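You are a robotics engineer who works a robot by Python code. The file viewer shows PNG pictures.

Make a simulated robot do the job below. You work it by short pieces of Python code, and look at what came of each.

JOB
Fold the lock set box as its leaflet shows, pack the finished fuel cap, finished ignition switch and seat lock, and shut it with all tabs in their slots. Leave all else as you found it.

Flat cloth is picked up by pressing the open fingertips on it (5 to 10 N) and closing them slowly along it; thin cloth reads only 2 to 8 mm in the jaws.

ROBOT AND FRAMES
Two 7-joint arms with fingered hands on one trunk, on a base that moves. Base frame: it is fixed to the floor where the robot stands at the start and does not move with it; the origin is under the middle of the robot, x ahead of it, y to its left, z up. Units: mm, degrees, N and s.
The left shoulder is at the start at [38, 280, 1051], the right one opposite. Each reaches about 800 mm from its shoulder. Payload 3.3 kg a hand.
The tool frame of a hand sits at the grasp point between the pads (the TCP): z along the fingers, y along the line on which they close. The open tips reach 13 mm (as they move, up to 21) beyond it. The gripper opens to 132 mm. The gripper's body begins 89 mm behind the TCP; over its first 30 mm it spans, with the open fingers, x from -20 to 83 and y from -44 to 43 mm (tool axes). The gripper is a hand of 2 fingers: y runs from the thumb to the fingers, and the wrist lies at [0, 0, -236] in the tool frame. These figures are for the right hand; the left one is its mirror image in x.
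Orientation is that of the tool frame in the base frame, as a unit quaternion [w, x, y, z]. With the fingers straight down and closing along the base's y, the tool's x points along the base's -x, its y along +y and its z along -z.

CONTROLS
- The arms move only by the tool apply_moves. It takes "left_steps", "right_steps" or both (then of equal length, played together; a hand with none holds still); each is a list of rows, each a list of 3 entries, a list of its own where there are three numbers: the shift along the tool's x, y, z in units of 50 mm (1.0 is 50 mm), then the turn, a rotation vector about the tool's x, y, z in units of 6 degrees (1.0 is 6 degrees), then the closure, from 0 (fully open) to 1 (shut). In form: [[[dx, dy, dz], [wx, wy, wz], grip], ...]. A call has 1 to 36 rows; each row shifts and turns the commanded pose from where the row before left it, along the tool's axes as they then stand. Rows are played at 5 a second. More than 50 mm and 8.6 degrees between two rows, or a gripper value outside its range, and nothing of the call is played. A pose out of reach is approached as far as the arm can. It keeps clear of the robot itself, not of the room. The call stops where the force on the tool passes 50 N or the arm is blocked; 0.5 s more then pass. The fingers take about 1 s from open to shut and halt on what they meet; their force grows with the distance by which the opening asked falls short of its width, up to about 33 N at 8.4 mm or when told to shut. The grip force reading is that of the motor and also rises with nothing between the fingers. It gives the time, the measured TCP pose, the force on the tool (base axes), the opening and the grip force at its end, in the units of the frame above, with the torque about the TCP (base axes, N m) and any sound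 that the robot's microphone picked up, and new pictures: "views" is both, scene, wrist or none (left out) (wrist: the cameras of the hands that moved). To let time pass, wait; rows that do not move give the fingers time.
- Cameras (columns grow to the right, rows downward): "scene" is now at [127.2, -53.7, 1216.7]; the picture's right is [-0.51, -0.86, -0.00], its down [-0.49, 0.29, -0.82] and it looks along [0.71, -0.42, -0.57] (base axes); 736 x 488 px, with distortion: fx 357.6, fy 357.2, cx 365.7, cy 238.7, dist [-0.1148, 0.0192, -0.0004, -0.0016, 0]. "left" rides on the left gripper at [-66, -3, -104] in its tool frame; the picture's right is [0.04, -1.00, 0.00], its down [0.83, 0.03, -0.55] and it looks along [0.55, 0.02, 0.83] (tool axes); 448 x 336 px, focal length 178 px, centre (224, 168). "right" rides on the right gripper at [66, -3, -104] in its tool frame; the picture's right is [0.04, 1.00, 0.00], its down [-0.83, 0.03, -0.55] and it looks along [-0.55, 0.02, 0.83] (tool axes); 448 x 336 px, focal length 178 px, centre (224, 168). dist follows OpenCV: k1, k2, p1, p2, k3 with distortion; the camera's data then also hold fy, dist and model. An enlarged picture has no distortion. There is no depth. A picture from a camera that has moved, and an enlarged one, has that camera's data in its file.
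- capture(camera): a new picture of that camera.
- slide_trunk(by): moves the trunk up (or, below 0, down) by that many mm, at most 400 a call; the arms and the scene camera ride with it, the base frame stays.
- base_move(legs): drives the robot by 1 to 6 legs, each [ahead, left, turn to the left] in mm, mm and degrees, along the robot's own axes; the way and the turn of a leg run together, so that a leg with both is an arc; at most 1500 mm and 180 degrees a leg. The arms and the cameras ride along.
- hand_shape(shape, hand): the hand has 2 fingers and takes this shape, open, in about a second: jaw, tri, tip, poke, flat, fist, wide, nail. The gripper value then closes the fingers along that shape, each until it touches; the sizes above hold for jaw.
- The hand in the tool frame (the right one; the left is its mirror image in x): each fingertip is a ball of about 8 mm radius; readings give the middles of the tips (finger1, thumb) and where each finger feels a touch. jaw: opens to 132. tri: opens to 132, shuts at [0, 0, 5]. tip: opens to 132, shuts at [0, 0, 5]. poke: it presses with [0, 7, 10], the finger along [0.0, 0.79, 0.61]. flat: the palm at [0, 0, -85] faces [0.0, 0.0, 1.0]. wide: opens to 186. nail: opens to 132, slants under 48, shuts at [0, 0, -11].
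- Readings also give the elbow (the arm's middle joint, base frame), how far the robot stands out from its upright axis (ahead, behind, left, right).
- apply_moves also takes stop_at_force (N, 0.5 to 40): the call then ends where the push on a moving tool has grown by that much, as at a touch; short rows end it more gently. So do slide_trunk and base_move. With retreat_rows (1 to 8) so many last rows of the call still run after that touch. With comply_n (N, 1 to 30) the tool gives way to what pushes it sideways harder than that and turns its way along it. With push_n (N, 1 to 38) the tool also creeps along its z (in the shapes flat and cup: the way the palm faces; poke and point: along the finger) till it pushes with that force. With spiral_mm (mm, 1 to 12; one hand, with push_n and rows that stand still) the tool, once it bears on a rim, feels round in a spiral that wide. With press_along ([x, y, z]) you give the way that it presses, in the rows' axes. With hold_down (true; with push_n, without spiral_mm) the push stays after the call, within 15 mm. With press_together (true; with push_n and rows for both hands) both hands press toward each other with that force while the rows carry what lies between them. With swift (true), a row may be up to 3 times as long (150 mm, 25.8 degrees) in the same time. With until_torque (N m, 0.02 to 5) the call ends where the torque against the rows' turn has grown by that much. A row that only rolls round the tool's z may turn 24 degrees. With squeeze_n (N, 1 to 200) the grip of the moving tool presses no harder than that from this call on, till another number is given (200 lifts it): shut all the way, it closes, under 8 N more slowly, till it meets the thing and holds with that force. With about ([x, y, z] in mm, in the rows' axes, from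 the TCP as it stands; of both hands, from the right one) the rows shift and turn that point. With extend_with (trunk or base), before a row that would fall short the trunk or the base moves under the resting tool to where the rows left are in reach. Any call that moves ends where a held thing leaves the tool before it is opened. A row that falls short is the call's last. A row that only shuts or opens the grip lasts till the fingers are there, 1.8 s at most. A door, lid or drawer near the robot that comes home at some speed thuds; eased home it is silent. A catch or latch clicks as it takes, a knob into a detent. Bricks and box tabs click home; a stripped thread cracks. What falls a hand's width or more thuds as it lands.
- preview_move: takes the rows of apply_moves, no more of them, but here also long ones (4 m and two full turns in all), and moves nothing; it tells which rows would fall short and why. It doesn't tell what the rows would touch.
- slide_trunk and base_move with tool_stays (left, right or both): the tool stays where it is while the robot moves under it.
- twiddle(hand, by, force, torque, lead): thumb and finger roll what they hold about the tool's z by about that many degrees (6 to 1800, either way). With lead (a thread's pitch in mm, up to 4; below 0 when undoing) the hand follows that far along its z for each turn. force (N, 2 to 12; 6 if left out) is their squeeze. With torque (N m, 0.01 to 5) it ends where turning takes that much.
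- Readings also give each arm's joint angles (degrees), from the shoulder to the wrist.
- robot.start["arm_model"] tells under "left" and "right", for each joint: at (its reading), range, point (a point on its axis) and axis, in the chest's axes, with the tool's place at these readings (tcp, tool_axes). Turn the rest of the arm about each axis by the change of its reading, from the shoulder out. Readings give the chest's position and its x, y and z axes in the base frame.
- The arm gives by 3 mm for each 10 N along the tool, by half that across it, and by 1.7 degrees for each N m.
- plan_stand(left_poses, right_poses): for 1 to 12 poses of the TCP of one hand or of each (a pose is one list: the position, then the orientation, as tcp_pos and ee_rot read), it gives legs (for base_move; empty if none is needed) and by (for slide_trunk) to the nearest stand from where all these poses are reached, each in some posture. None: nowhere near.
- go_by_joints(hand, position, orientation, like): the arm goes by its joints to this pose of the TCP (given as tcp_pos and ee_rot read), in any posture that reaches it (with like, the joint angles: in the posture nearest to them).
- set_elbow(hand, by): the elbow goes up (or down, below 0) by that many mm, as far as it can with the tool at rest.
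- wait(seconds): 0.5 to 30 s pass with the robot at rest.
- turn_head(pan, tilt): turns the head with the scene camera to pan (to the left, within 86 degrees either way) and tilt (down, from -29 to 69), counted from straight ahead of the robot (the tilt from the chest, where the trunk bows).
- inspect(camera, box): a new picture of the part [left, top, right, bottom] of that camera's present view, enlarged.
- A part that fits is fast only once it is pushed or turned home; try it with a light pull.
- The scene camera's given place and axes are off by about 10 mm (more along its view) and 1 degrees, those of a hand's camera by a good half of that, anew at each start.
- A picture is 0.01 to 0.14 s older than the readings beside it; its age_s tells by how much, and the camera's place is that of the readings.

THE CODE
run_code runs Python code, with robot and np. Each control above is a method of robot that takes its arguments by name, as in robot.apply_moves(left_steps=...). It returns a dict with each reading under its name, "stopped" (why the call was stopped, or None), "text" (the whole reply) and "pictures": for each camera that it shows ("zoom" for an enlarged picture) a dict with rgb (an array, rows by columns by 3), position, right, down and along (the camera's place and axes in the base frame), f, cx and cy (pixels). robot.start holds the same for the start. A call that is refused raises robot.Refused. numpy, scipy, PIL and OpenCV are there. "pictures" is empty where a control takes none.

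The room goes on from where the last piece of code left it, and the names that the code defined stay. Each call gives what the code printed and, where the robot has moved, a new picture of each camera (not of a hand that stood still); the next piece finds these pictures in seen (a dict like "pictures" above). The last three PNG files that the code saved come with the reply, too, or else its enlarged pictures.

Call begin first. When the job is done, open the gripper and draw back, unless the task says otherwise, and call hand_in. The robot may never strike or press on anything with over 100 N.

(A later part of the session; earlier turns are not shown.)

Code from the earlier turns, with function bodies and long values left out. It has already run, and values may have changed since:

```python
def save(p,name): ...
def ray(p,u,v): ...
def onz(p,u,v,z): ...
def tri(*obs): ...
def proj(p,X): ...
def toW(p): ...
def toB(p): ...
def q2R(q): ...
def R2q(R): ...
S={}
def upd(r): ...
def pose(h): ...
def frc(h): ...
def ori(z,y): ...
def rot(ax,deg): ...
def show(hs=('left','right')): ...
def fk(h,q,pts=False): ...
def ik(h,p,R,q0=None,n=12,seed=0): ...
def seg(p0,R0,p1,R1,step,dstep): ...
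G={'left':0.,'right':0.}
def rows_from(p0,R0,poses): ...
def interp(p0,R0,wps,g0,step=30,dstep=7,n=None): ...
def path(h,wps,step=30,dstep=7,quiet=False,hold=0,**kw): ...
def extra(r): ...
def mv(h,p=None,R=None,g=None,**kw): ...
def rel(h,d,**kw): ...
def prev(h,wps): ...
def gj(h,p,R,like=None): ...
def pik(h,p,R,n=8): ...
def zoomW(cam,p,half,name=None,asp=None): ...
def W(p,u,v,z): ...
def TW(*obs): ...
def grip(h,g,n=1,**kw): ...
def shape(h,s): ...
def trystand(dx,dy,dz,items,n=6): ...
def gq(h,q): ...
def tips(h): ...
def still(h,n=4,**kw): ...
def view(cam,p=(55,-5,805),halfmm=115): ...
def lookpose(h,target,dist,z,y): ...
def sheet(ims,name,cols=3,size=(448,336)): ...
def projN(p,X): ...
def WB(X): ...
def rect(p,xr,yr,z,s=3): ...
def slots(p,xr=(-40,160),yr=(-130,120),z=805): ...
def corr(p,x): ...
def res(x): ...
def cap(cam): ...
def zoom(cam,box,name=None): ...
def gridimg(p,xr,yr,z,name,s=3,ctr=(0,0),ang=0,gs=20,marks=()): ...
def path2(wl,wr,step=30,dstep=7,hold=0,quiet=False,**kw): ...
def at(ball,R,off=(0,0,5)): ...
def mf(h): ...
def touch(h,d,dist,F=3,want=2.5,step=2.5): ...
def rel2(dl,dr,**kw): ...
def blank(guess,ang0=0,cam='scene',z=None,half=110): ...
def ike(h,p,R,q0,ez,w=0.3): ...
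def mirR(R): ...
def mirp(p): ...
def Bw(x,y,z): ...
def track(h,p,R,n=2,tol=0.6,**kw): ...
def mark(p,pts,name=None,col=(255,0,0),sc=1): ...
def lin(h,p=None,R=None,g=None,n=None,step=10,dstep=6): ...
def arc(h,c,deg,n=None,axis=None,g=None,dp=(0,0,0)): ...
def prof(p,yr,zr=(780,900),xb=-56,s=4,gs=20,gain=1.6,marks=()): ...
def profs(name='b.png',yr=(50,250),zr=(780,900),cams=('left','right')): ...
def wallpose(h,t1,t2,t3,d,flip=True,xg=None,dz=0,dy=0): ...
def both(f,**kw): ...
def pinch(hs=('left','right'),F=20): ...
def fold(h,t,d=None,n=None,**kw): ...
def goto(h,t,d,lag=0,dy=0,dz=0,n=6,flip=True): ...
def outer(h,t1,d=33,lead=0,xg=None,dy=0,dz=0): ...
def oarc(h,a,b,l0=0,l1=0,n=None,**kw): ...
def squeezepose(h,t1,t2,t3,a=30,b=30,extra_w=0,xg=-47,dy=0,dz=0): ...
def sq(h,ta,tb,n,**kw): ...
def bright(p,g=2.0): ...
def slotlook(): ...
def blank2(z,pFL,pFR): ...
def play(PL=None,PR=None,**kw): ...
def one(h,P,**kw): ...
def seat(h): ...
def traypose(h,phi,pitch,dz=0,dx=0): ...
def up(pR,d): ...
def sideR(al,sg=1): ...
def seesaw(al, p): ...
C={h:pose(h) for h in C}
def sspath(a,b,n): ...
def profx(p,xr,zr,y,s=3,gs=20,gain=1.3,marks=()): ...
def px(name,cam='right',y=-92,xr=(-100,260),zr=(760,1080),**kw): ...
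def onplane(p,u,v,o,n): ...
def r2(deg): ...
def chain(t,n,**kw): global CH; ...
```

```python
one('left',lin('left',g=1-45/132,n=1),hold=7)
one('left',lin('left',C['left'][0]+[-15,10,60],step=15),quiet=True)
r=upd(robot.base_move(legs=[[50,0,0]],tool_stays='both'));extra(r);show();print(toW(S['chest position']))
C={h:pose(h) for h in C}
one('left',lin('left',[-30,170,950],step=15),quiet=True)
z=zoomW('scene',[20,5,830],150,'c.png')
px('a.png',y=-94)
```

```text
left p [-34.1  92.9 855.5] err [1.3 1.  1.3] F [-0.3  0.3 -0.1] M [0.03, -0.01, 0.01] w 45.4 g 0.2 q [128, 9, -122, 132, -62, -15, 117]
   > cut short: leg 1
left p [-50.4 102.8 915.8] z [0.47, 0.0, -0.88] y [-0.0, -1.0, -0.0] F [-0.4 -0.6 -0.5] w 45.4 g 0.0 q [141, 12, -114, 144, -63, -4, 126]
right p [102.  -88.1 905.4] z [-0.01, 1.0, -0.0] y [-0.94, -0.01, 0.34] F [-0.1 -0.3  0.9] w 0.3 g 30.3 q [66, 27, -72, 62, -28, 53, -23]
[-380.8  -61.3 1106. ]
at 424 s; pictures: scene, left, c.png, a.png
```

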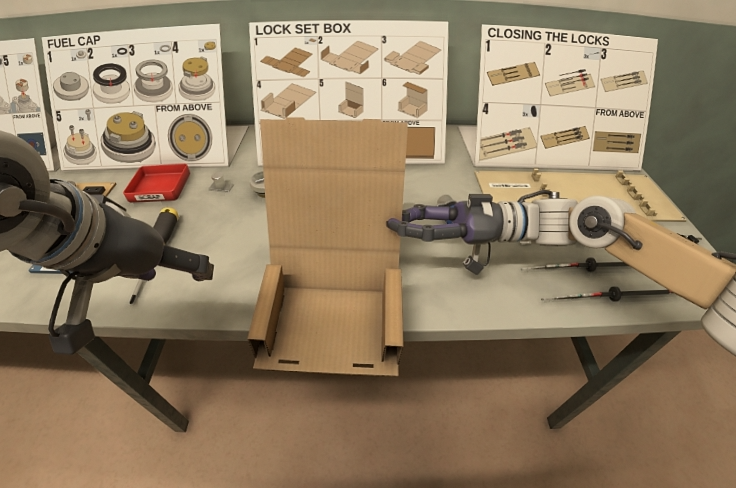

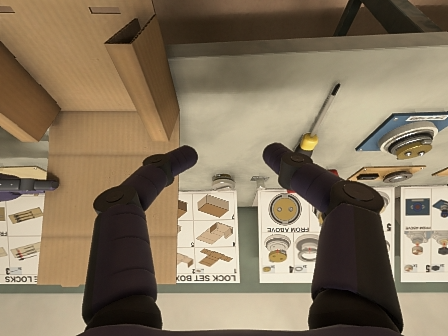

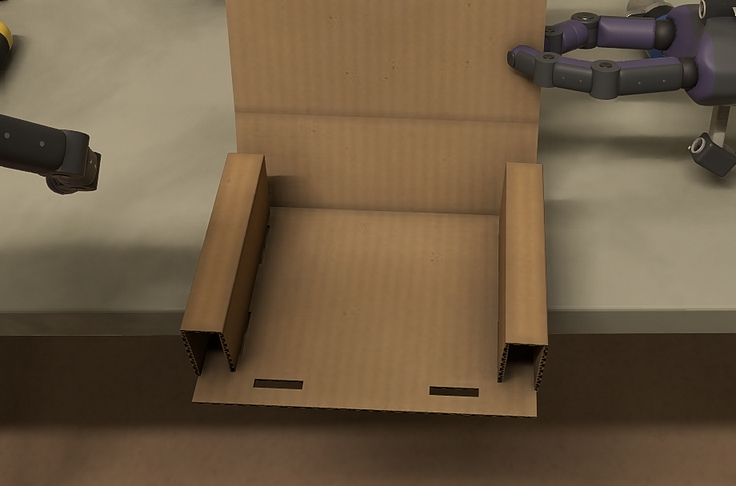

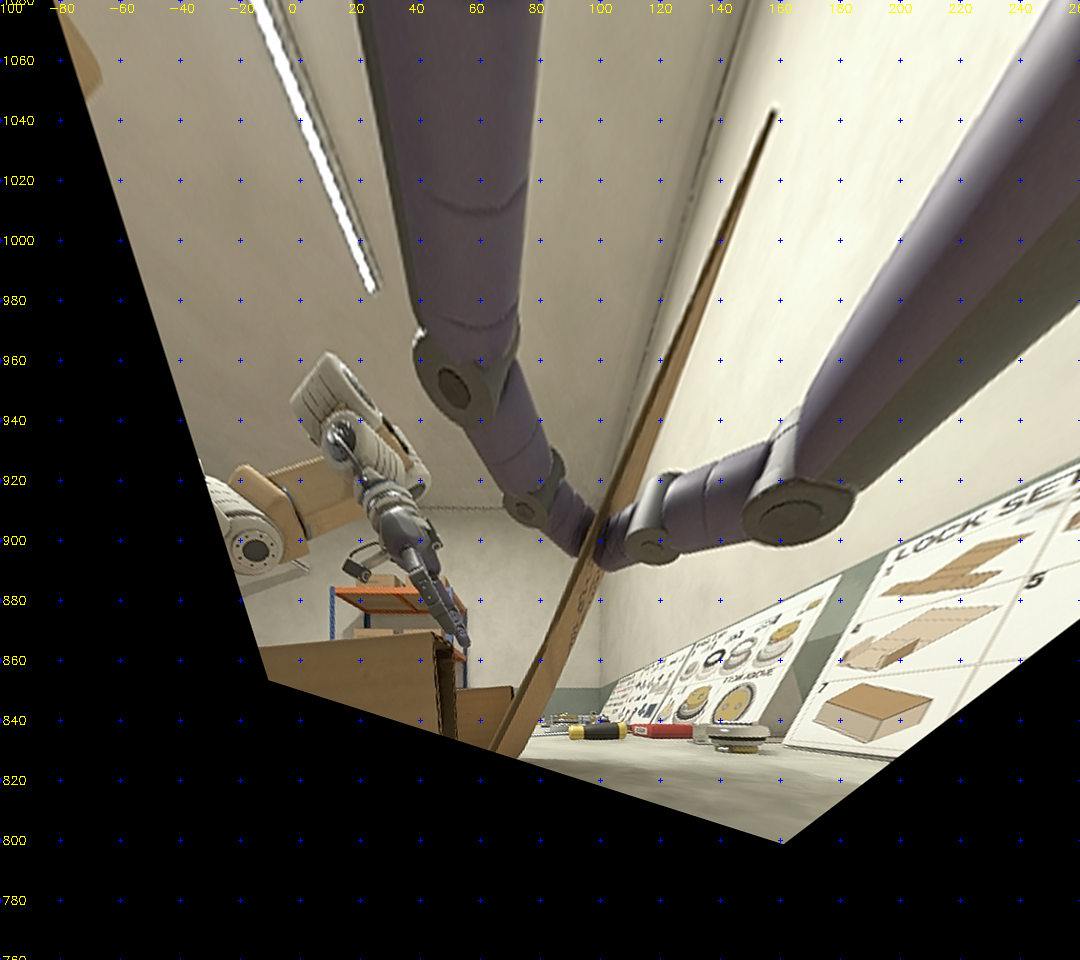

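```python
BC,BA=blank2(z,(192,402),(537,414))
Rh=rot([0,0,1],BA)@ori([0.42,0,-0.9],[0,-1,0])
tgt=Bw(28,15,813)-Rh[:,2]*5
print(ik('left',tgt,Rh,q0=np.array(S['left_joint angles']),n=1))
one('left',lin('left',tgt+[-25,0,85],Rh,g=1-50/132,step=15),hold=3)
one('left',lin('left',tgt+[0,0,12],Rh,step=10),hold=3)
```

```text
front edge 190.99207860352377 [-4.7  4.1] -1.8507405727872348
[(np.float64(0.052869815759072146), np.float64(19.273106025288897), array([ 114.6,   -0.9, -117. ,  109.2,  -64.7,  -12.4,  106.2]))]
left p [ -2.9  18.4 901.3] err [ 0.5  0.2 -1.2] F [ 0.1 -0.  -0.2] M [0.01, 0.01, -0.01] w 50.0 g 0.2 q [133, 0, -113, 118, -62, 1, 114]
left p [ 21.4  16.9 830. ] err [-0.2 -1.3  0.5] F [ 0.  -2.3  2.7] M [0.28, 0.03, 0.1] w 49.8 g 0.1 q [121, -3, -122, 111, -58, -9, 110]
at 430 s; pictures: scene, left
```

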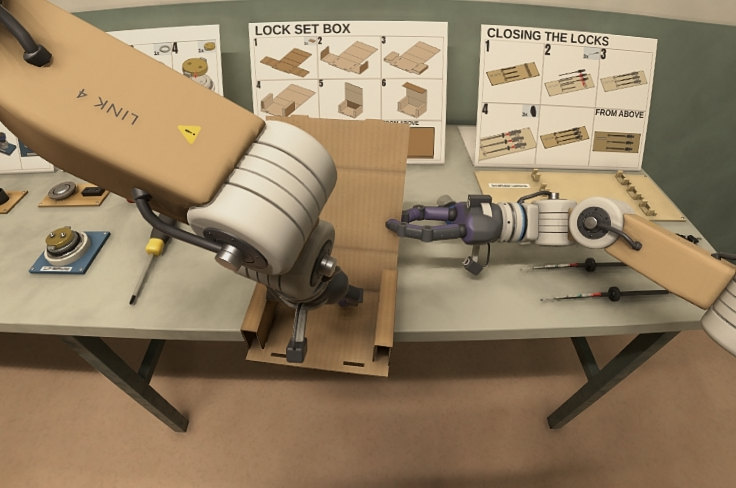

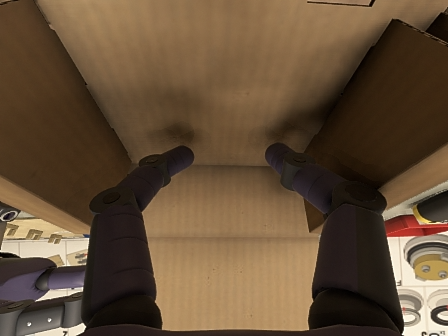

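```python
one('left',lin('left',C['left'][0]+[0,-10,10],g=1-28/132,step=5),hold=6)
one('left',lin('left',C['left'][0]+[-10,0,50],step=10),hold=3)
z=zoomW('scene',[-10,5,810],120,'c.png')
show('right')
```

```text
left p [ 22.1   9.  837.9] err [ 0.5  0.8 -1.6] F [ 0.1 -0.2  0. ] M [-0.01, -0.0, 0.01] w 27.1 g 0.1 q [122, -4, -120, 110, -59, -7, 110]
left p [ 11.5   8.8 888.6] err [-0.1  0.6 -0.9] F [-0.  -0.2  0.1] M [-0.02, -0.02, 0.0] w 27.1 g 0.0 q [130, -1, -115, 114, -61, 0, 111]
right p [101.8 -88.4 905.6] z [-0.01, 1.0, -0.0] y [-0.94, -0.01, 0.34] F [-0.8  0.3  0.6] w 0.3 g 30.4 q [66, 27, -72, 62, -28, 53, -23]
at 434 s; pictures: scene, left, c.png
```

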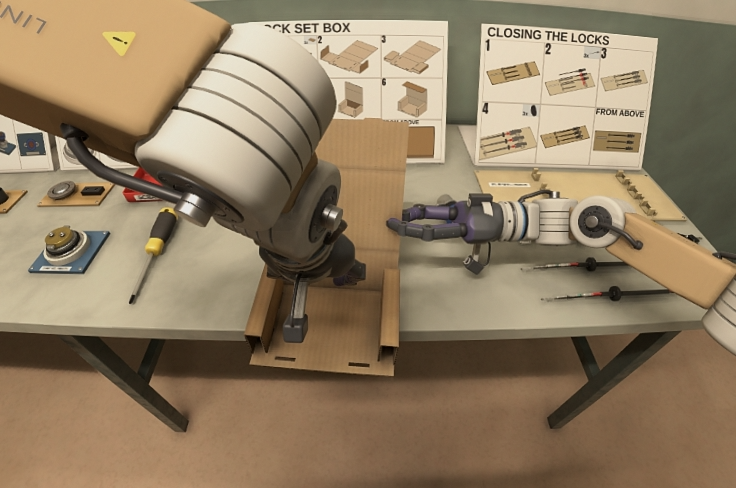

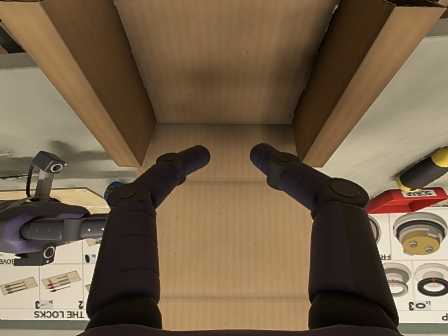

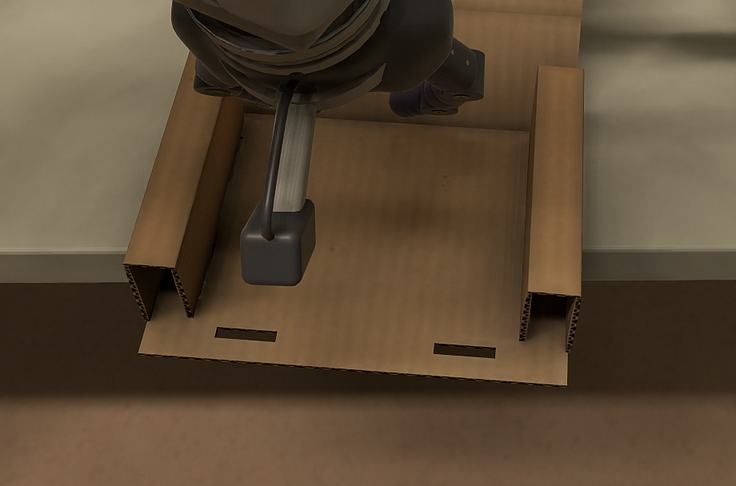

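```python
BC,BA=blank2(z,(138,352),(567,383))
cl=cap('left');print(W(cl,156,123,803),W(cl,294,125,803))
Rh=rot([0,0,1],BA)@ori([0.42,0,-0.9],[0,-1,0])
tgt=Bw(30,0,813)-Rh[:,2]*5
one('left',lin('left',tgt+[0,0,12],Rh,step=10),hold=3)
touch('left',[0,0,-1],16,F=4,want=10)
C['left']=pose('left');show()
px('a.png',y=-94)
```

```text
front edge 191.1940544682184 [-2.   6.7] -4.059386328673263
[ 57.5 -76.5 803. ] [ 71.6  86.2 803. ]
left p [ 25.5   5.6 827.7] err [-0.3  0.8 -1.8] F [-0.3 -0.1  0.1] M [0.04, -0.01, -0.03] w 27.1 g 0.0 q [121, -4, -122, 109, -57, -8, 106]
   > stopped in row 5 (left hand): the force on the tool changed by as much as was asked; the commanded pose now lies on the row's line, as far along as the tool got
left touch F [-0.2 -0.4  8.4] tips [array([ 27.1, -17.7, 817.2]), array([ 30.1,  26.4, 818.3])] [[-4.8, 21.0, 14.0], [-4.4, -24.9, 13.9]]
left p [ 26.5   4.4 822. ] z [0.42, -0.02, -0.91] y [-0.07, -1.0, -0.01] F [ 0.7  1.2 11.5] w 28.0 g 0.0 q [120, -5, -123, 109, -57, -9, 107]
right p [102.6 -88.9 906.4] z [-0.0, 1.0, -0.0] y [-0.94, -0.0, 0.34] F [-0.8  0.1 -4.5] w 0.7 g 30.3 q [66, 27, -72, 61, -28, 53, -23]
at 446 s; pictures: scene, left, a.png
```

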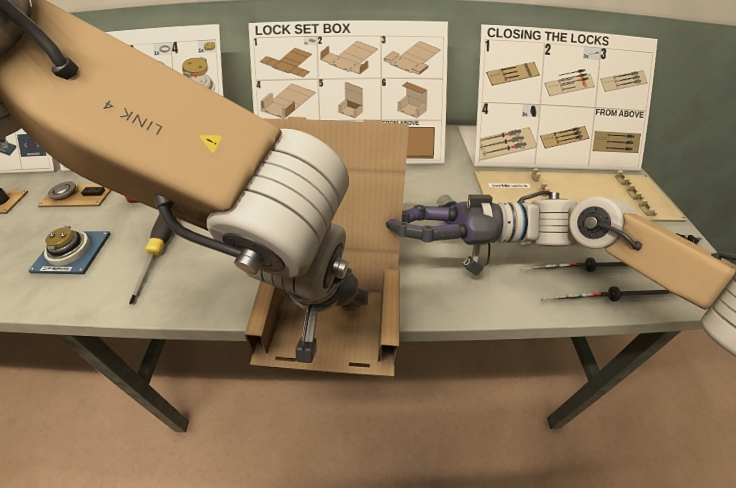

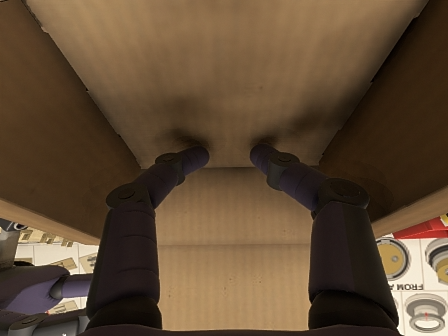

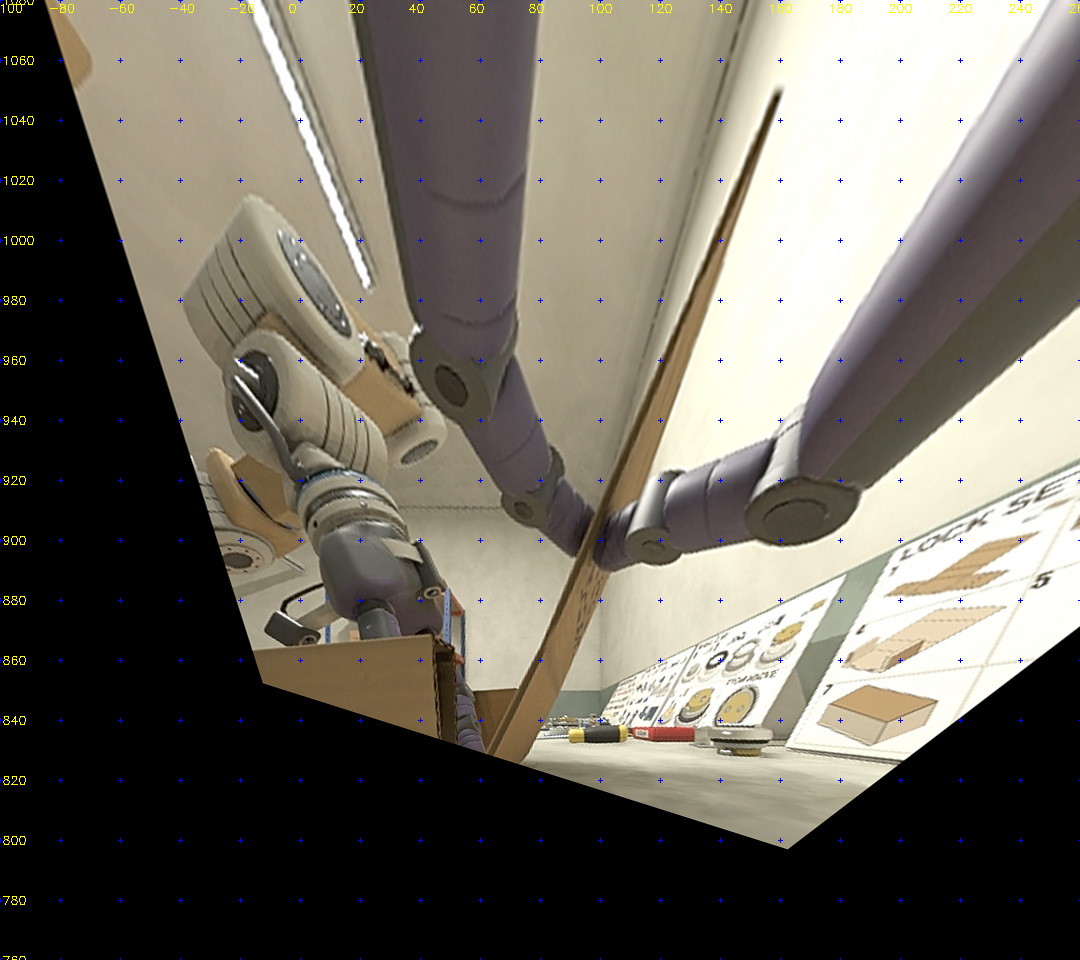

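```python
C['right']=pose('right')
play(lin('left',C['left'][0]+[0,0,-4],n=6),lin('right',C['right'][0]+[3,0,-7],n=6),hold=4)
one('right',lin('right',g=0.7,n=1),hold=7)
def press(h,want,d=(0,0,-1),k=0.3):
    d=np.array(d,float)
    for i in range(8):
        still(h,4);f=-mf(h)@d
        if abs(f-want)<1.5:break
        one(h,lin(h,C[h][0]+d*np.clip((want-f)*k,-1.5,1.5),n=1),quiet=True)
    print(h,'press',mf(h),tips(h));C[h]=pose(h)
press('left',12)
one('right',lin('right',C['right'][0]+[0,-45,5],step=10),hold=3)
px('a.png',y=-94)
z=zoomW('scene',[100,-20,900],150,'c.png')
```

```text
left p [ 26.2   4.  818. ] err [-0.3 -0.4  0. ] F [ 0.5 -0.3 13.4] M [-0.05, -0.02, -0.04] w 26.4 g 0.0 q [120, -5, -123, 108, -57, -10, 106]
right p [105.5 -88.8 899.5] err [-0.1  0.1  0.1] F [-0.2 -0.  -1. ] M [-0.02, 0.05, -0.02] w 0.7 g 29.9 q [66, 26, -73, 58, -28, 55, -24]
right p [105.7 -87.5 900.7] err [0.1 1.4 1.3] F [-0.  -0.3 -0.2] M [0.03, 0.01, -0.01] w 39.2 g 0.0 q [66, 25, -73, 58, -28, 55, -24]
left press [ 1.   0.4 10.7] [array([ 27.5, -16.6, 812.9]), array([ 30. ,  28.4, 812.7])]
right p [ 106.4 -133.8  905. ] err [0.8 0.2 0.6] F [ 0.4  0.  -0.5] M [0.02, 0.01, 0.04] w 39.2 g 0.1 q [67, 31, -74, 59, -29, 60, -24]
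at 457 s; pictures: scene, right, a.png, c.png
```

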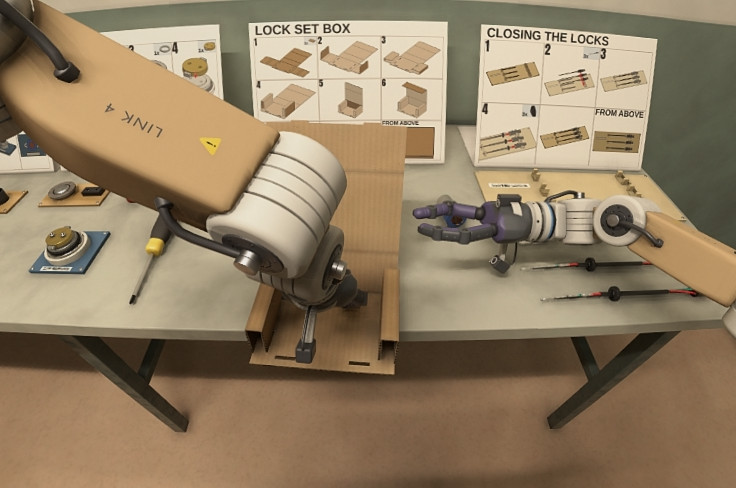

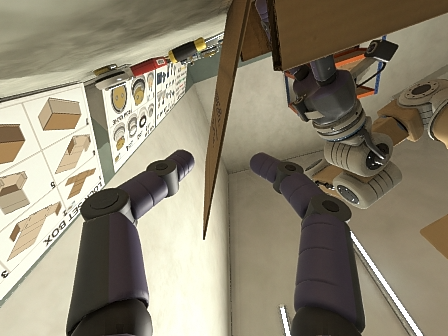

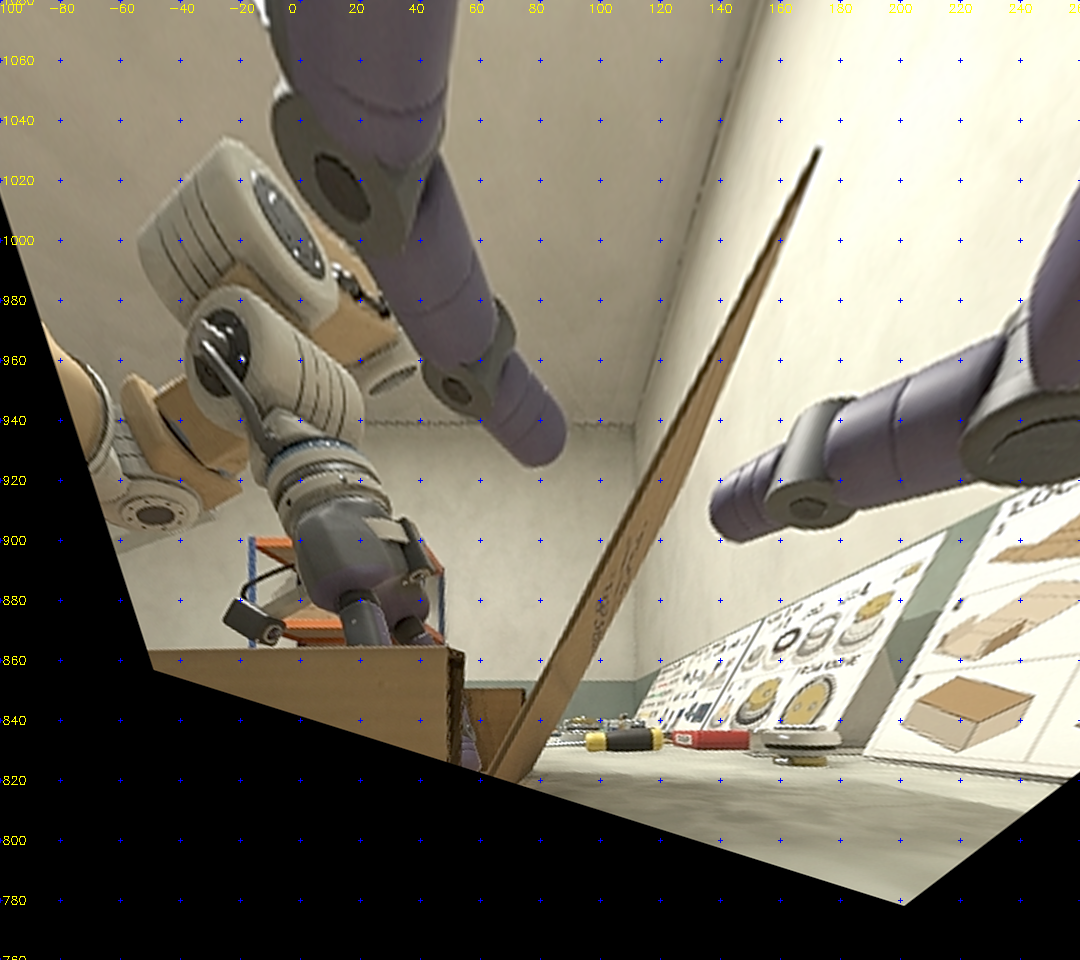

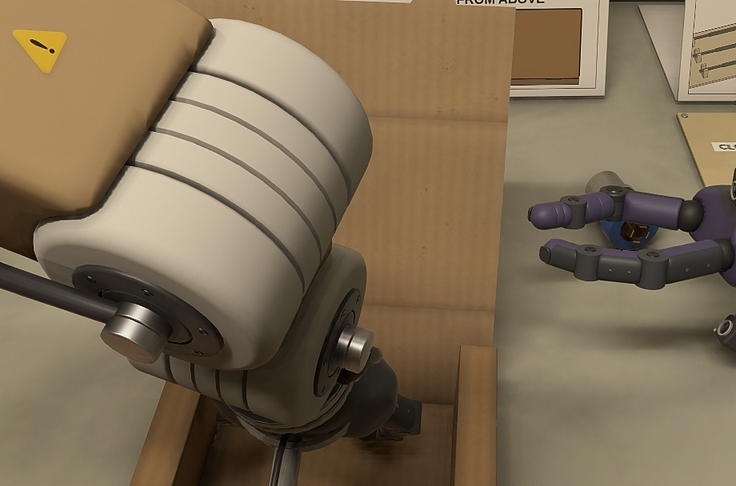

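```python
cr=cap('right');o=toW(cr['position']);A=np.array([82,-94,860.]);B=np.array([173,-94,1031.]);n=np.cross(A-o,B-o)
P=[onplane(z,u,v,o,n) for u,v in[(493,311),(507,122),(515,8)]];print(P,np.linalg.norm(P[1]-P[0]),np.linalg.norm(P[2]-P[1]))
def toBl(p): v=rot([0,0,1],-BA)@(np.array(p)-[BC[0],BC[1],0]);return v
print([toBl(p) for p in P])
z2=zoomW('scene',[-10,5,810],120,'c.png')
```

```text
[array([ 82.4, -94.9, 860.5]), array([137.9, -99.4, 964.1]), array([ 168.1, -101.7, 1020.3])] 117.62141874460369 63.84870126317531
[array([ 91.3, -95.4, 860.5]), array([147.1, -96. , 964.1]), array([ 177.3,  -96.1, 1020.3])]
at 457 s; pictures: c.png
```

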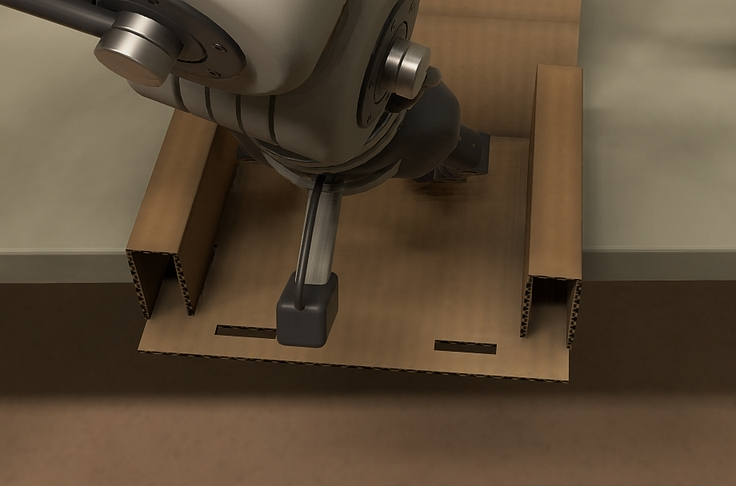

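```python
B1=np.array([59.7,802.])
def uu(t): return np.array([np.cos(np.radians(t)),np.sin(np.radians(t))])
def flappose(a1,a2,a3,lead=0,psi=0,d=50,yb=-85.5,dx=0,dz=0):
    t=a1+a2+a3;p=B1+66*uu(a1)+118*uu(a1+a2)+d*uu(t)+[dx,dz]
    R=sideR(t+lead);nrm=R[:,1];R=rot(nrm,-psi)@R
    return Bw(p[0],yb,p[1])-R[:,2]*5,R
p,R=flappose(61.7,0,0,psi=20);print(p,R[:,2],R[:,1])
q=np.array(S['right_joint angles'])
for a in[(61.7,0,0,0,20),(62,8,25,22,15),(60,12,60,10,8),(62,12,125,0,0)]:
    p,R=flappose(*a);e,mg,q=ik('right',p,R,q0=q,n=1)[0];print(a,p,round(e),round(mg),q.round())
```

```text
[ 161.   -95.3 1006.5] [0.2 0.9 0.3] [-0.9  0.1  0.5]
(61.7, 0, 0, 0, 20) [ 161.   -95.3 1006.5] 0 47 [ 58.  24. -54.  65. -16.  46.  -6.]
(62, 8, 25, 22, 15) [ 118.6  -92.4 1019.8] 0 47 [ 69.  24. -65.  57. -23.  63. -60.]
(60, 12, 60, 10, 8) [  87.6  -90.3 1008.1] 0 55 [ 69.  32. -67.  75. -23.  51. -81.]
(62, 12, 125, 0, 0) [ 67.4 -88.9 957.4] 0 45 [  74.   40.  -92.   88.    4.   38. -127.]
at 457 s; pictures: none, as the robot has not moved
```

```python
one('right',lin('right',*flappose(61.7,0,0,psi=20,yb=-128),g=0.78,step=12),hold=4)
C['right']=(0.5*(pose('right')[0]+C['right'][0]),C['right'][1])
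one('right',lin('right',*flappose(61.7,0,0,psi=20),step=8),hold=3)
px('a.png',y=-100)
pinch(('right',),F=33)
FS=np.array([61.7,0,0,0,20.]);FD=np.zeros(2)
def fpath(t,n,dd=(0,0),**kw):
    global FS,FD
    t=np.array(t,float);dd=np.array(dd,float);P=[]
    for i in range(1,n+1):
        s=FS+(t-FS)*i/n;e=FD+(dd-FD)*i/n;P.append(flappose(*s,dx=e[0],dz=e[1])+(G['right'],))
    FS,FD=t,dd;r=one('right',P,hold=3,**kw);print('left',mf('left'));return r
fpath([58,8,25,22,15],14,dd=(-0.5,-2))
px('b.png',y=-98)
```

```text
right p [ 159.1 -137.7 1008.9] err [1.1 0.  2.4] F [ 0.3 -0.3  0.2] M [-0.01, 0.03, -0.01] w 29.8 g 0.1 q [56, 28, -48, 67, -24, 48, -9]
right p [ 160.5  -93.1 1006.9] err [-0.5  2.1  0.4] F [ 0.3 -0.1  0.1] M [-0.02, 0.0, 0.03] w 29.8 g 0.1 q [57, 23, -49, 65, -22, 44, -10]
right pinch 0.4 32.7 [[0.0, 4.5, 4.1], [0.1, 0.7, 3.2]] [0.1 0.4 0.2]
right p [ 133.3  -92.2 1015.9] err [0.2 1.2 3.3] F [1.3 0.2 7.4] M [0.06, 0.22, 0.04] w 0.5 g 32.8 q [71, 23, -72, 54, -9, 65, -46]
left [0.4 0.1 9.9]
at 468 s; pictures: scene, right, a.png, b.png
```

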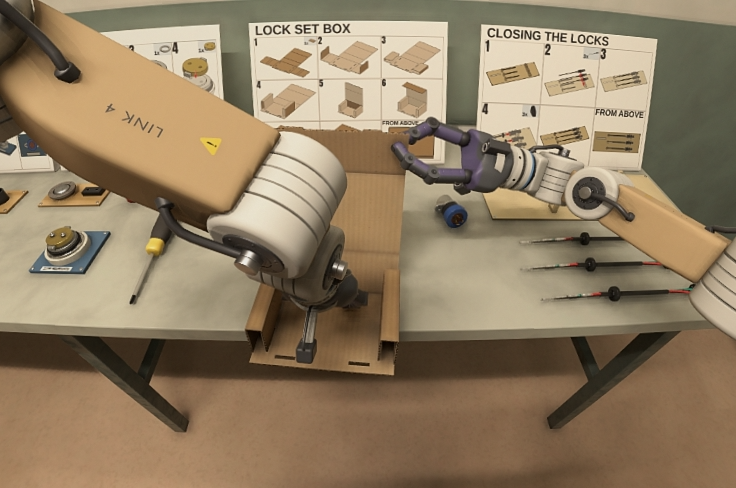

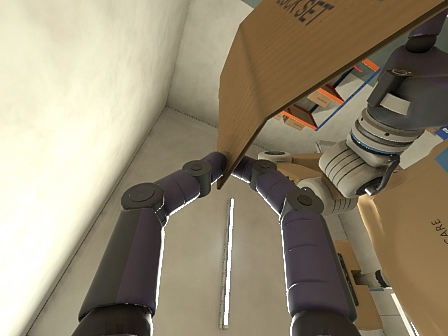

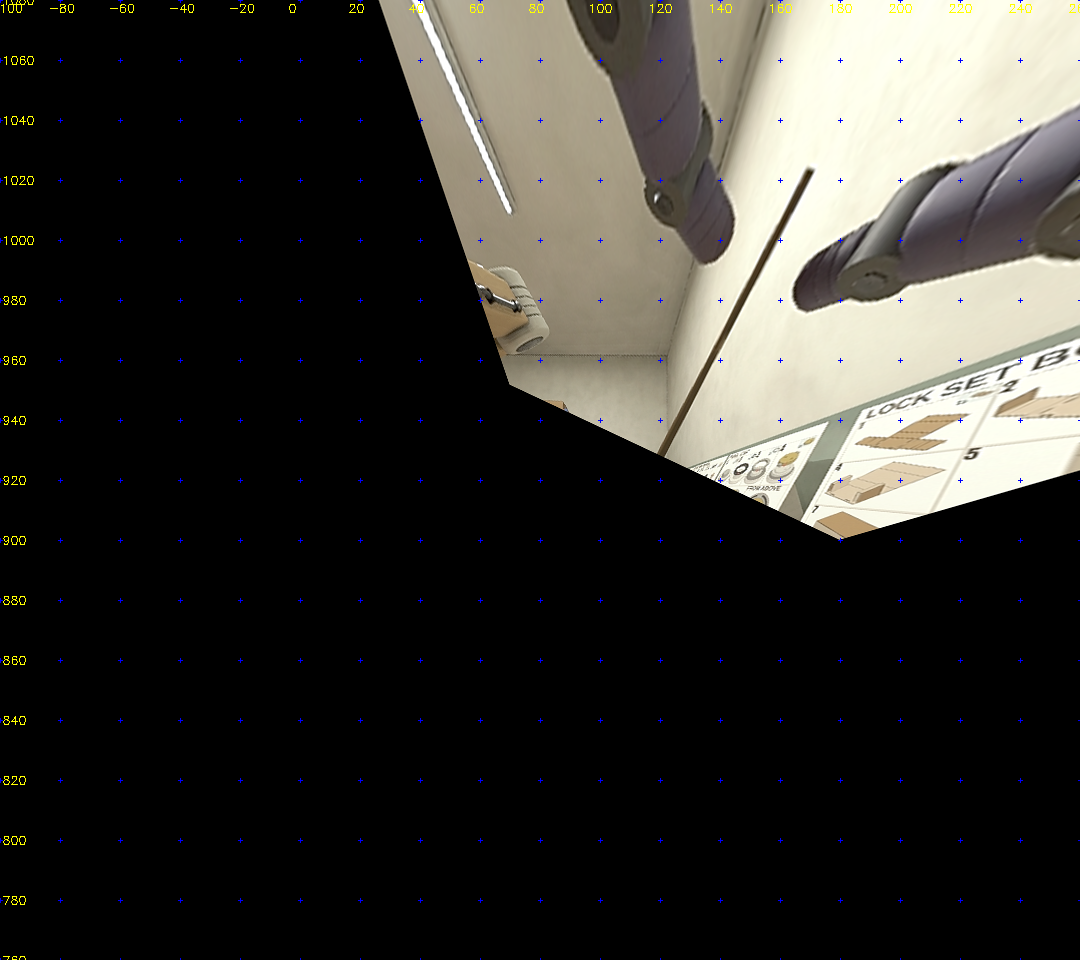

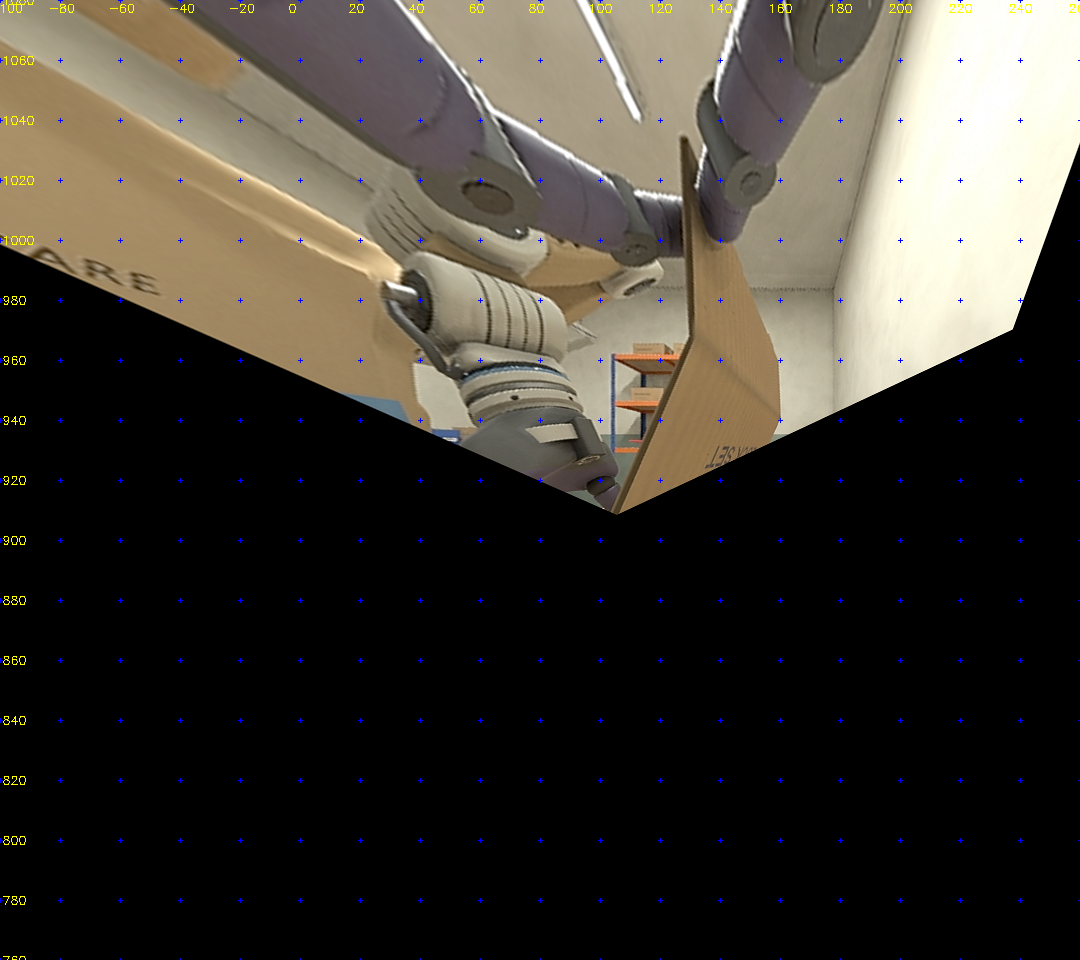

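```python
fpath([58,10,52,18,10],10,dd=(-0.5,-2))
px('a.png',y=-97,xr=(-20,220),zr=(860,1060))
fpath([60,12,92,8,4],12,dd=(-0.5,-2))
px('b.png',y=-96,xr=(-20,220),zr=(860,1060))
```

```text
right p [ 105.8  -90.7 1009.7] err [0.5 0.8 1.6] F [1.  0.6 5.3] M [0.1, 0.07, 0.07] w 0.5 g 33.0 q [75, 30, -82, 68, -2, 58, -64]
left [ 0.4  0.3 10. ]
right p [ 71.5 -87.4 983.8] err [-0.9  1.9  0.7] F [0.9 0.2 3.2] M [0.07, 0.02, 0.14] w 0.4 g 32.9 q [80, 38, -94, 85, 5, 43, -95]
left [-0.2 -0.6  6.9]
at 474 s; pictures: scene, right, a.png, b.png
```

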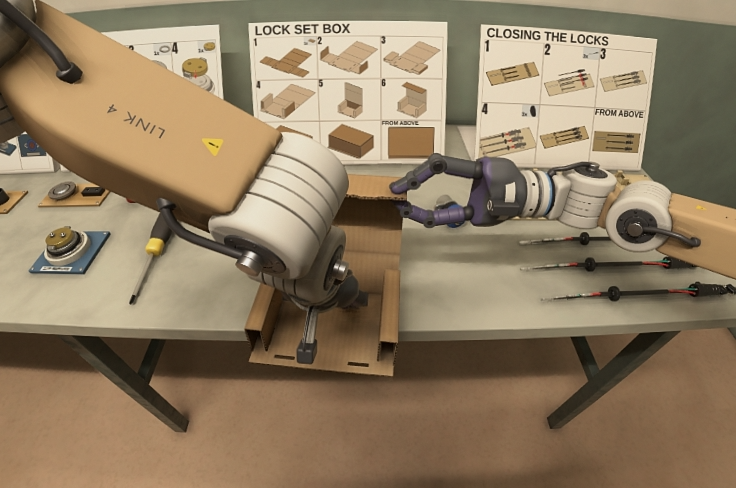

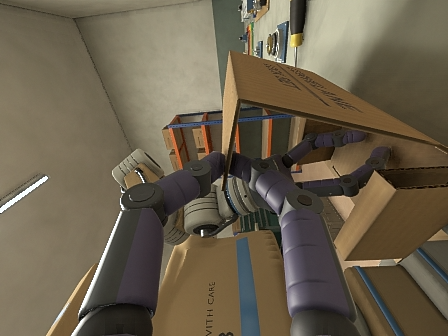

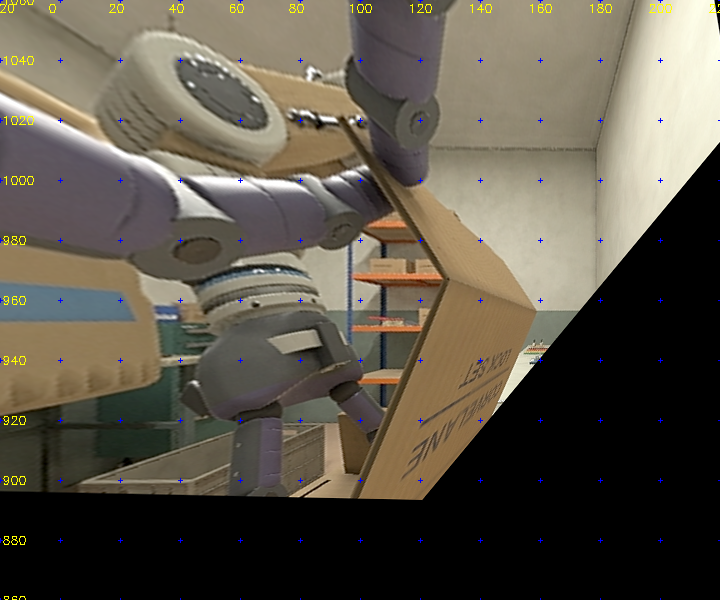

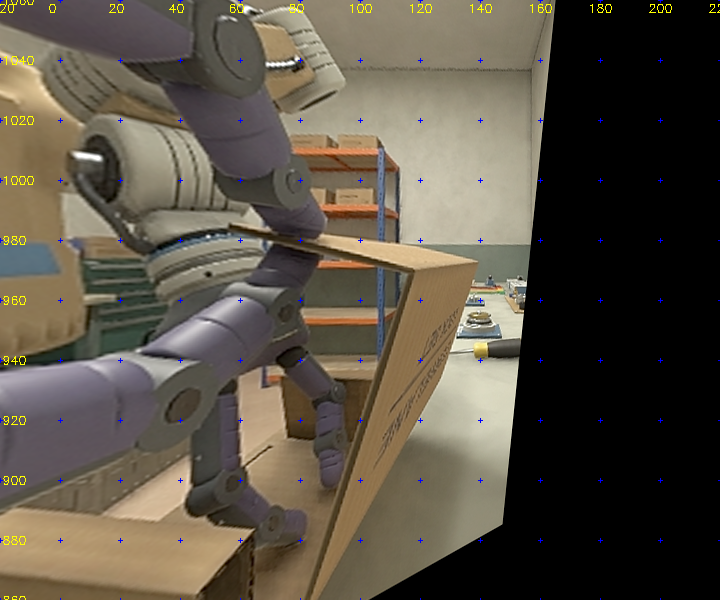

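```python
fpath([60,13,126,3,0],10,dd=(0,-1.5))
px('a.png',y=-96,xr=(-20,220),zr=(860,1060))
fpath([62,6,92,0,0],10,dd=(0,0))
px('b.png',y=-96,xr=(-20,220),zr=(860,1060))
```

```text
right p [ 72.5 -88.2 956.8] err [1.2 1.  2.6] F [1.2 0.1 5.6] M [-0.03, -0.03, 0.06] w 0.4 g 33.0 q [80, 39, -102, 87, 13, 38, -125]
left [-1.3 -0.4 11.4]
right p [ 78.8 -91.  987.1] err [-0.5 -1.2  0.3] F [ 1.3 -0.6  0.6] M [-0.03, -0.05, 0.12] w 0.4 g 32.9 q [78, 40, -90, 89, 2, 38, -85]
left [-0.8  2.5  9.8]
at 480 s; pictures: scene, right, a.png, b.png
```

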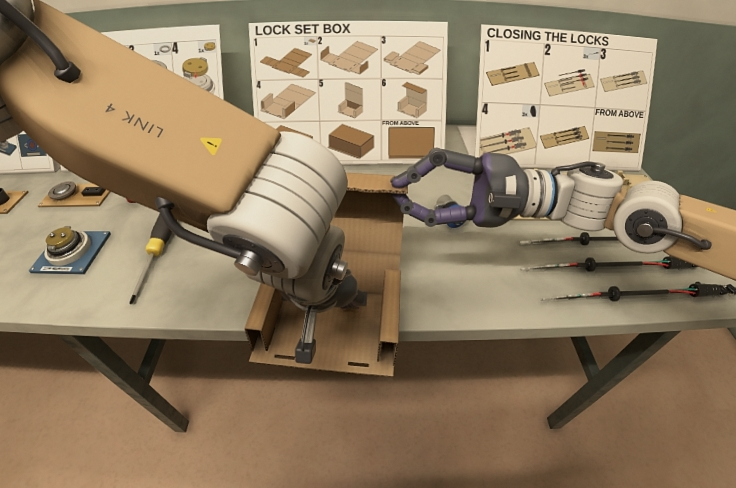

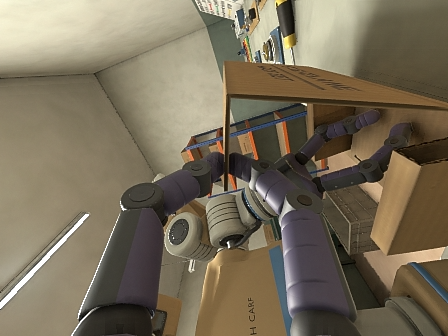

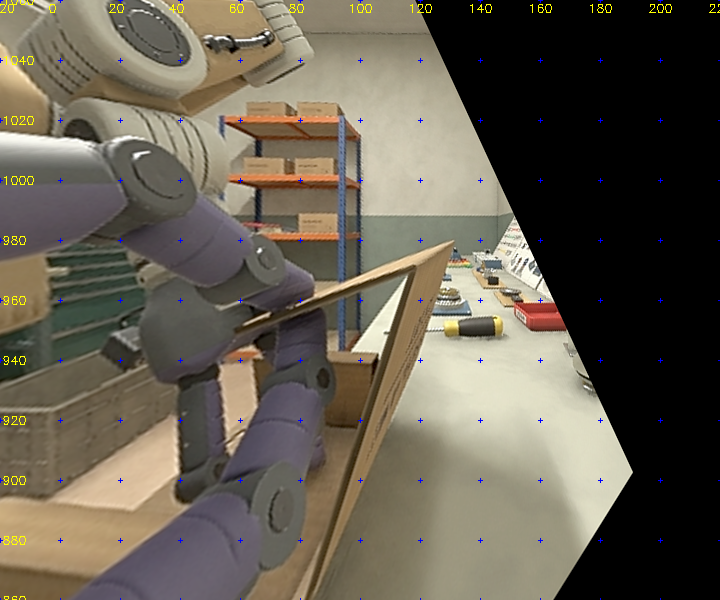

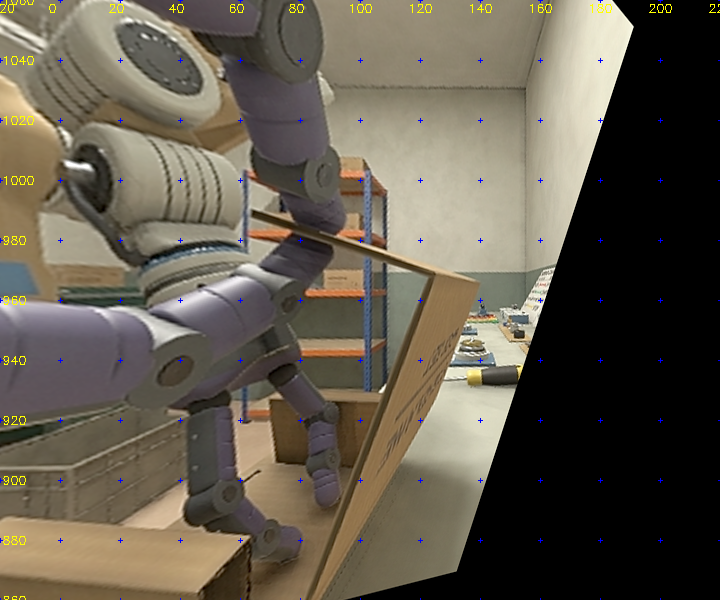

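```python
one('right',lin('right',g=0.72,n=1),hold=7)
one('right',lin('right',C['right'][0]+[-5,-70,0],step=10),hold=3,quiet=True)
px('a.png',y=-96,xr=(-60,220),zr=(790,1060))
one('left',lin('left',C['left'][0]+[0,0,8],step=4),quiet=True)
one('left',lin('left',C['left'][0]+[-35,0,75],step=10),quiet=True)
one('left',lin('left',[-20,190,930],step=15),hold=2)
z=zoomW('scene',[20,5,870],170,'c.png')
```

```text
right p [ 79.4 -87.8 987. ] err [0.1 2.  0.2] F [ 0.3 -0.2  0.2] M [0.01, 0.03, -0.03] w 37.4 g 0.0 q [78, 40, -90, 89, 2, 37, -85]
left p [-19.8 189.5 927.2] err [ 0.2 -0.5 -2.8] F [0.3 0.5 0.1] M [-0.01, -0.03, 0.0] w 27.7 g 0.1 q [142, 38, -122, 140, -63, 0, 93]
at 492 s; pictures: scene, right, left, a.png, c.png
```

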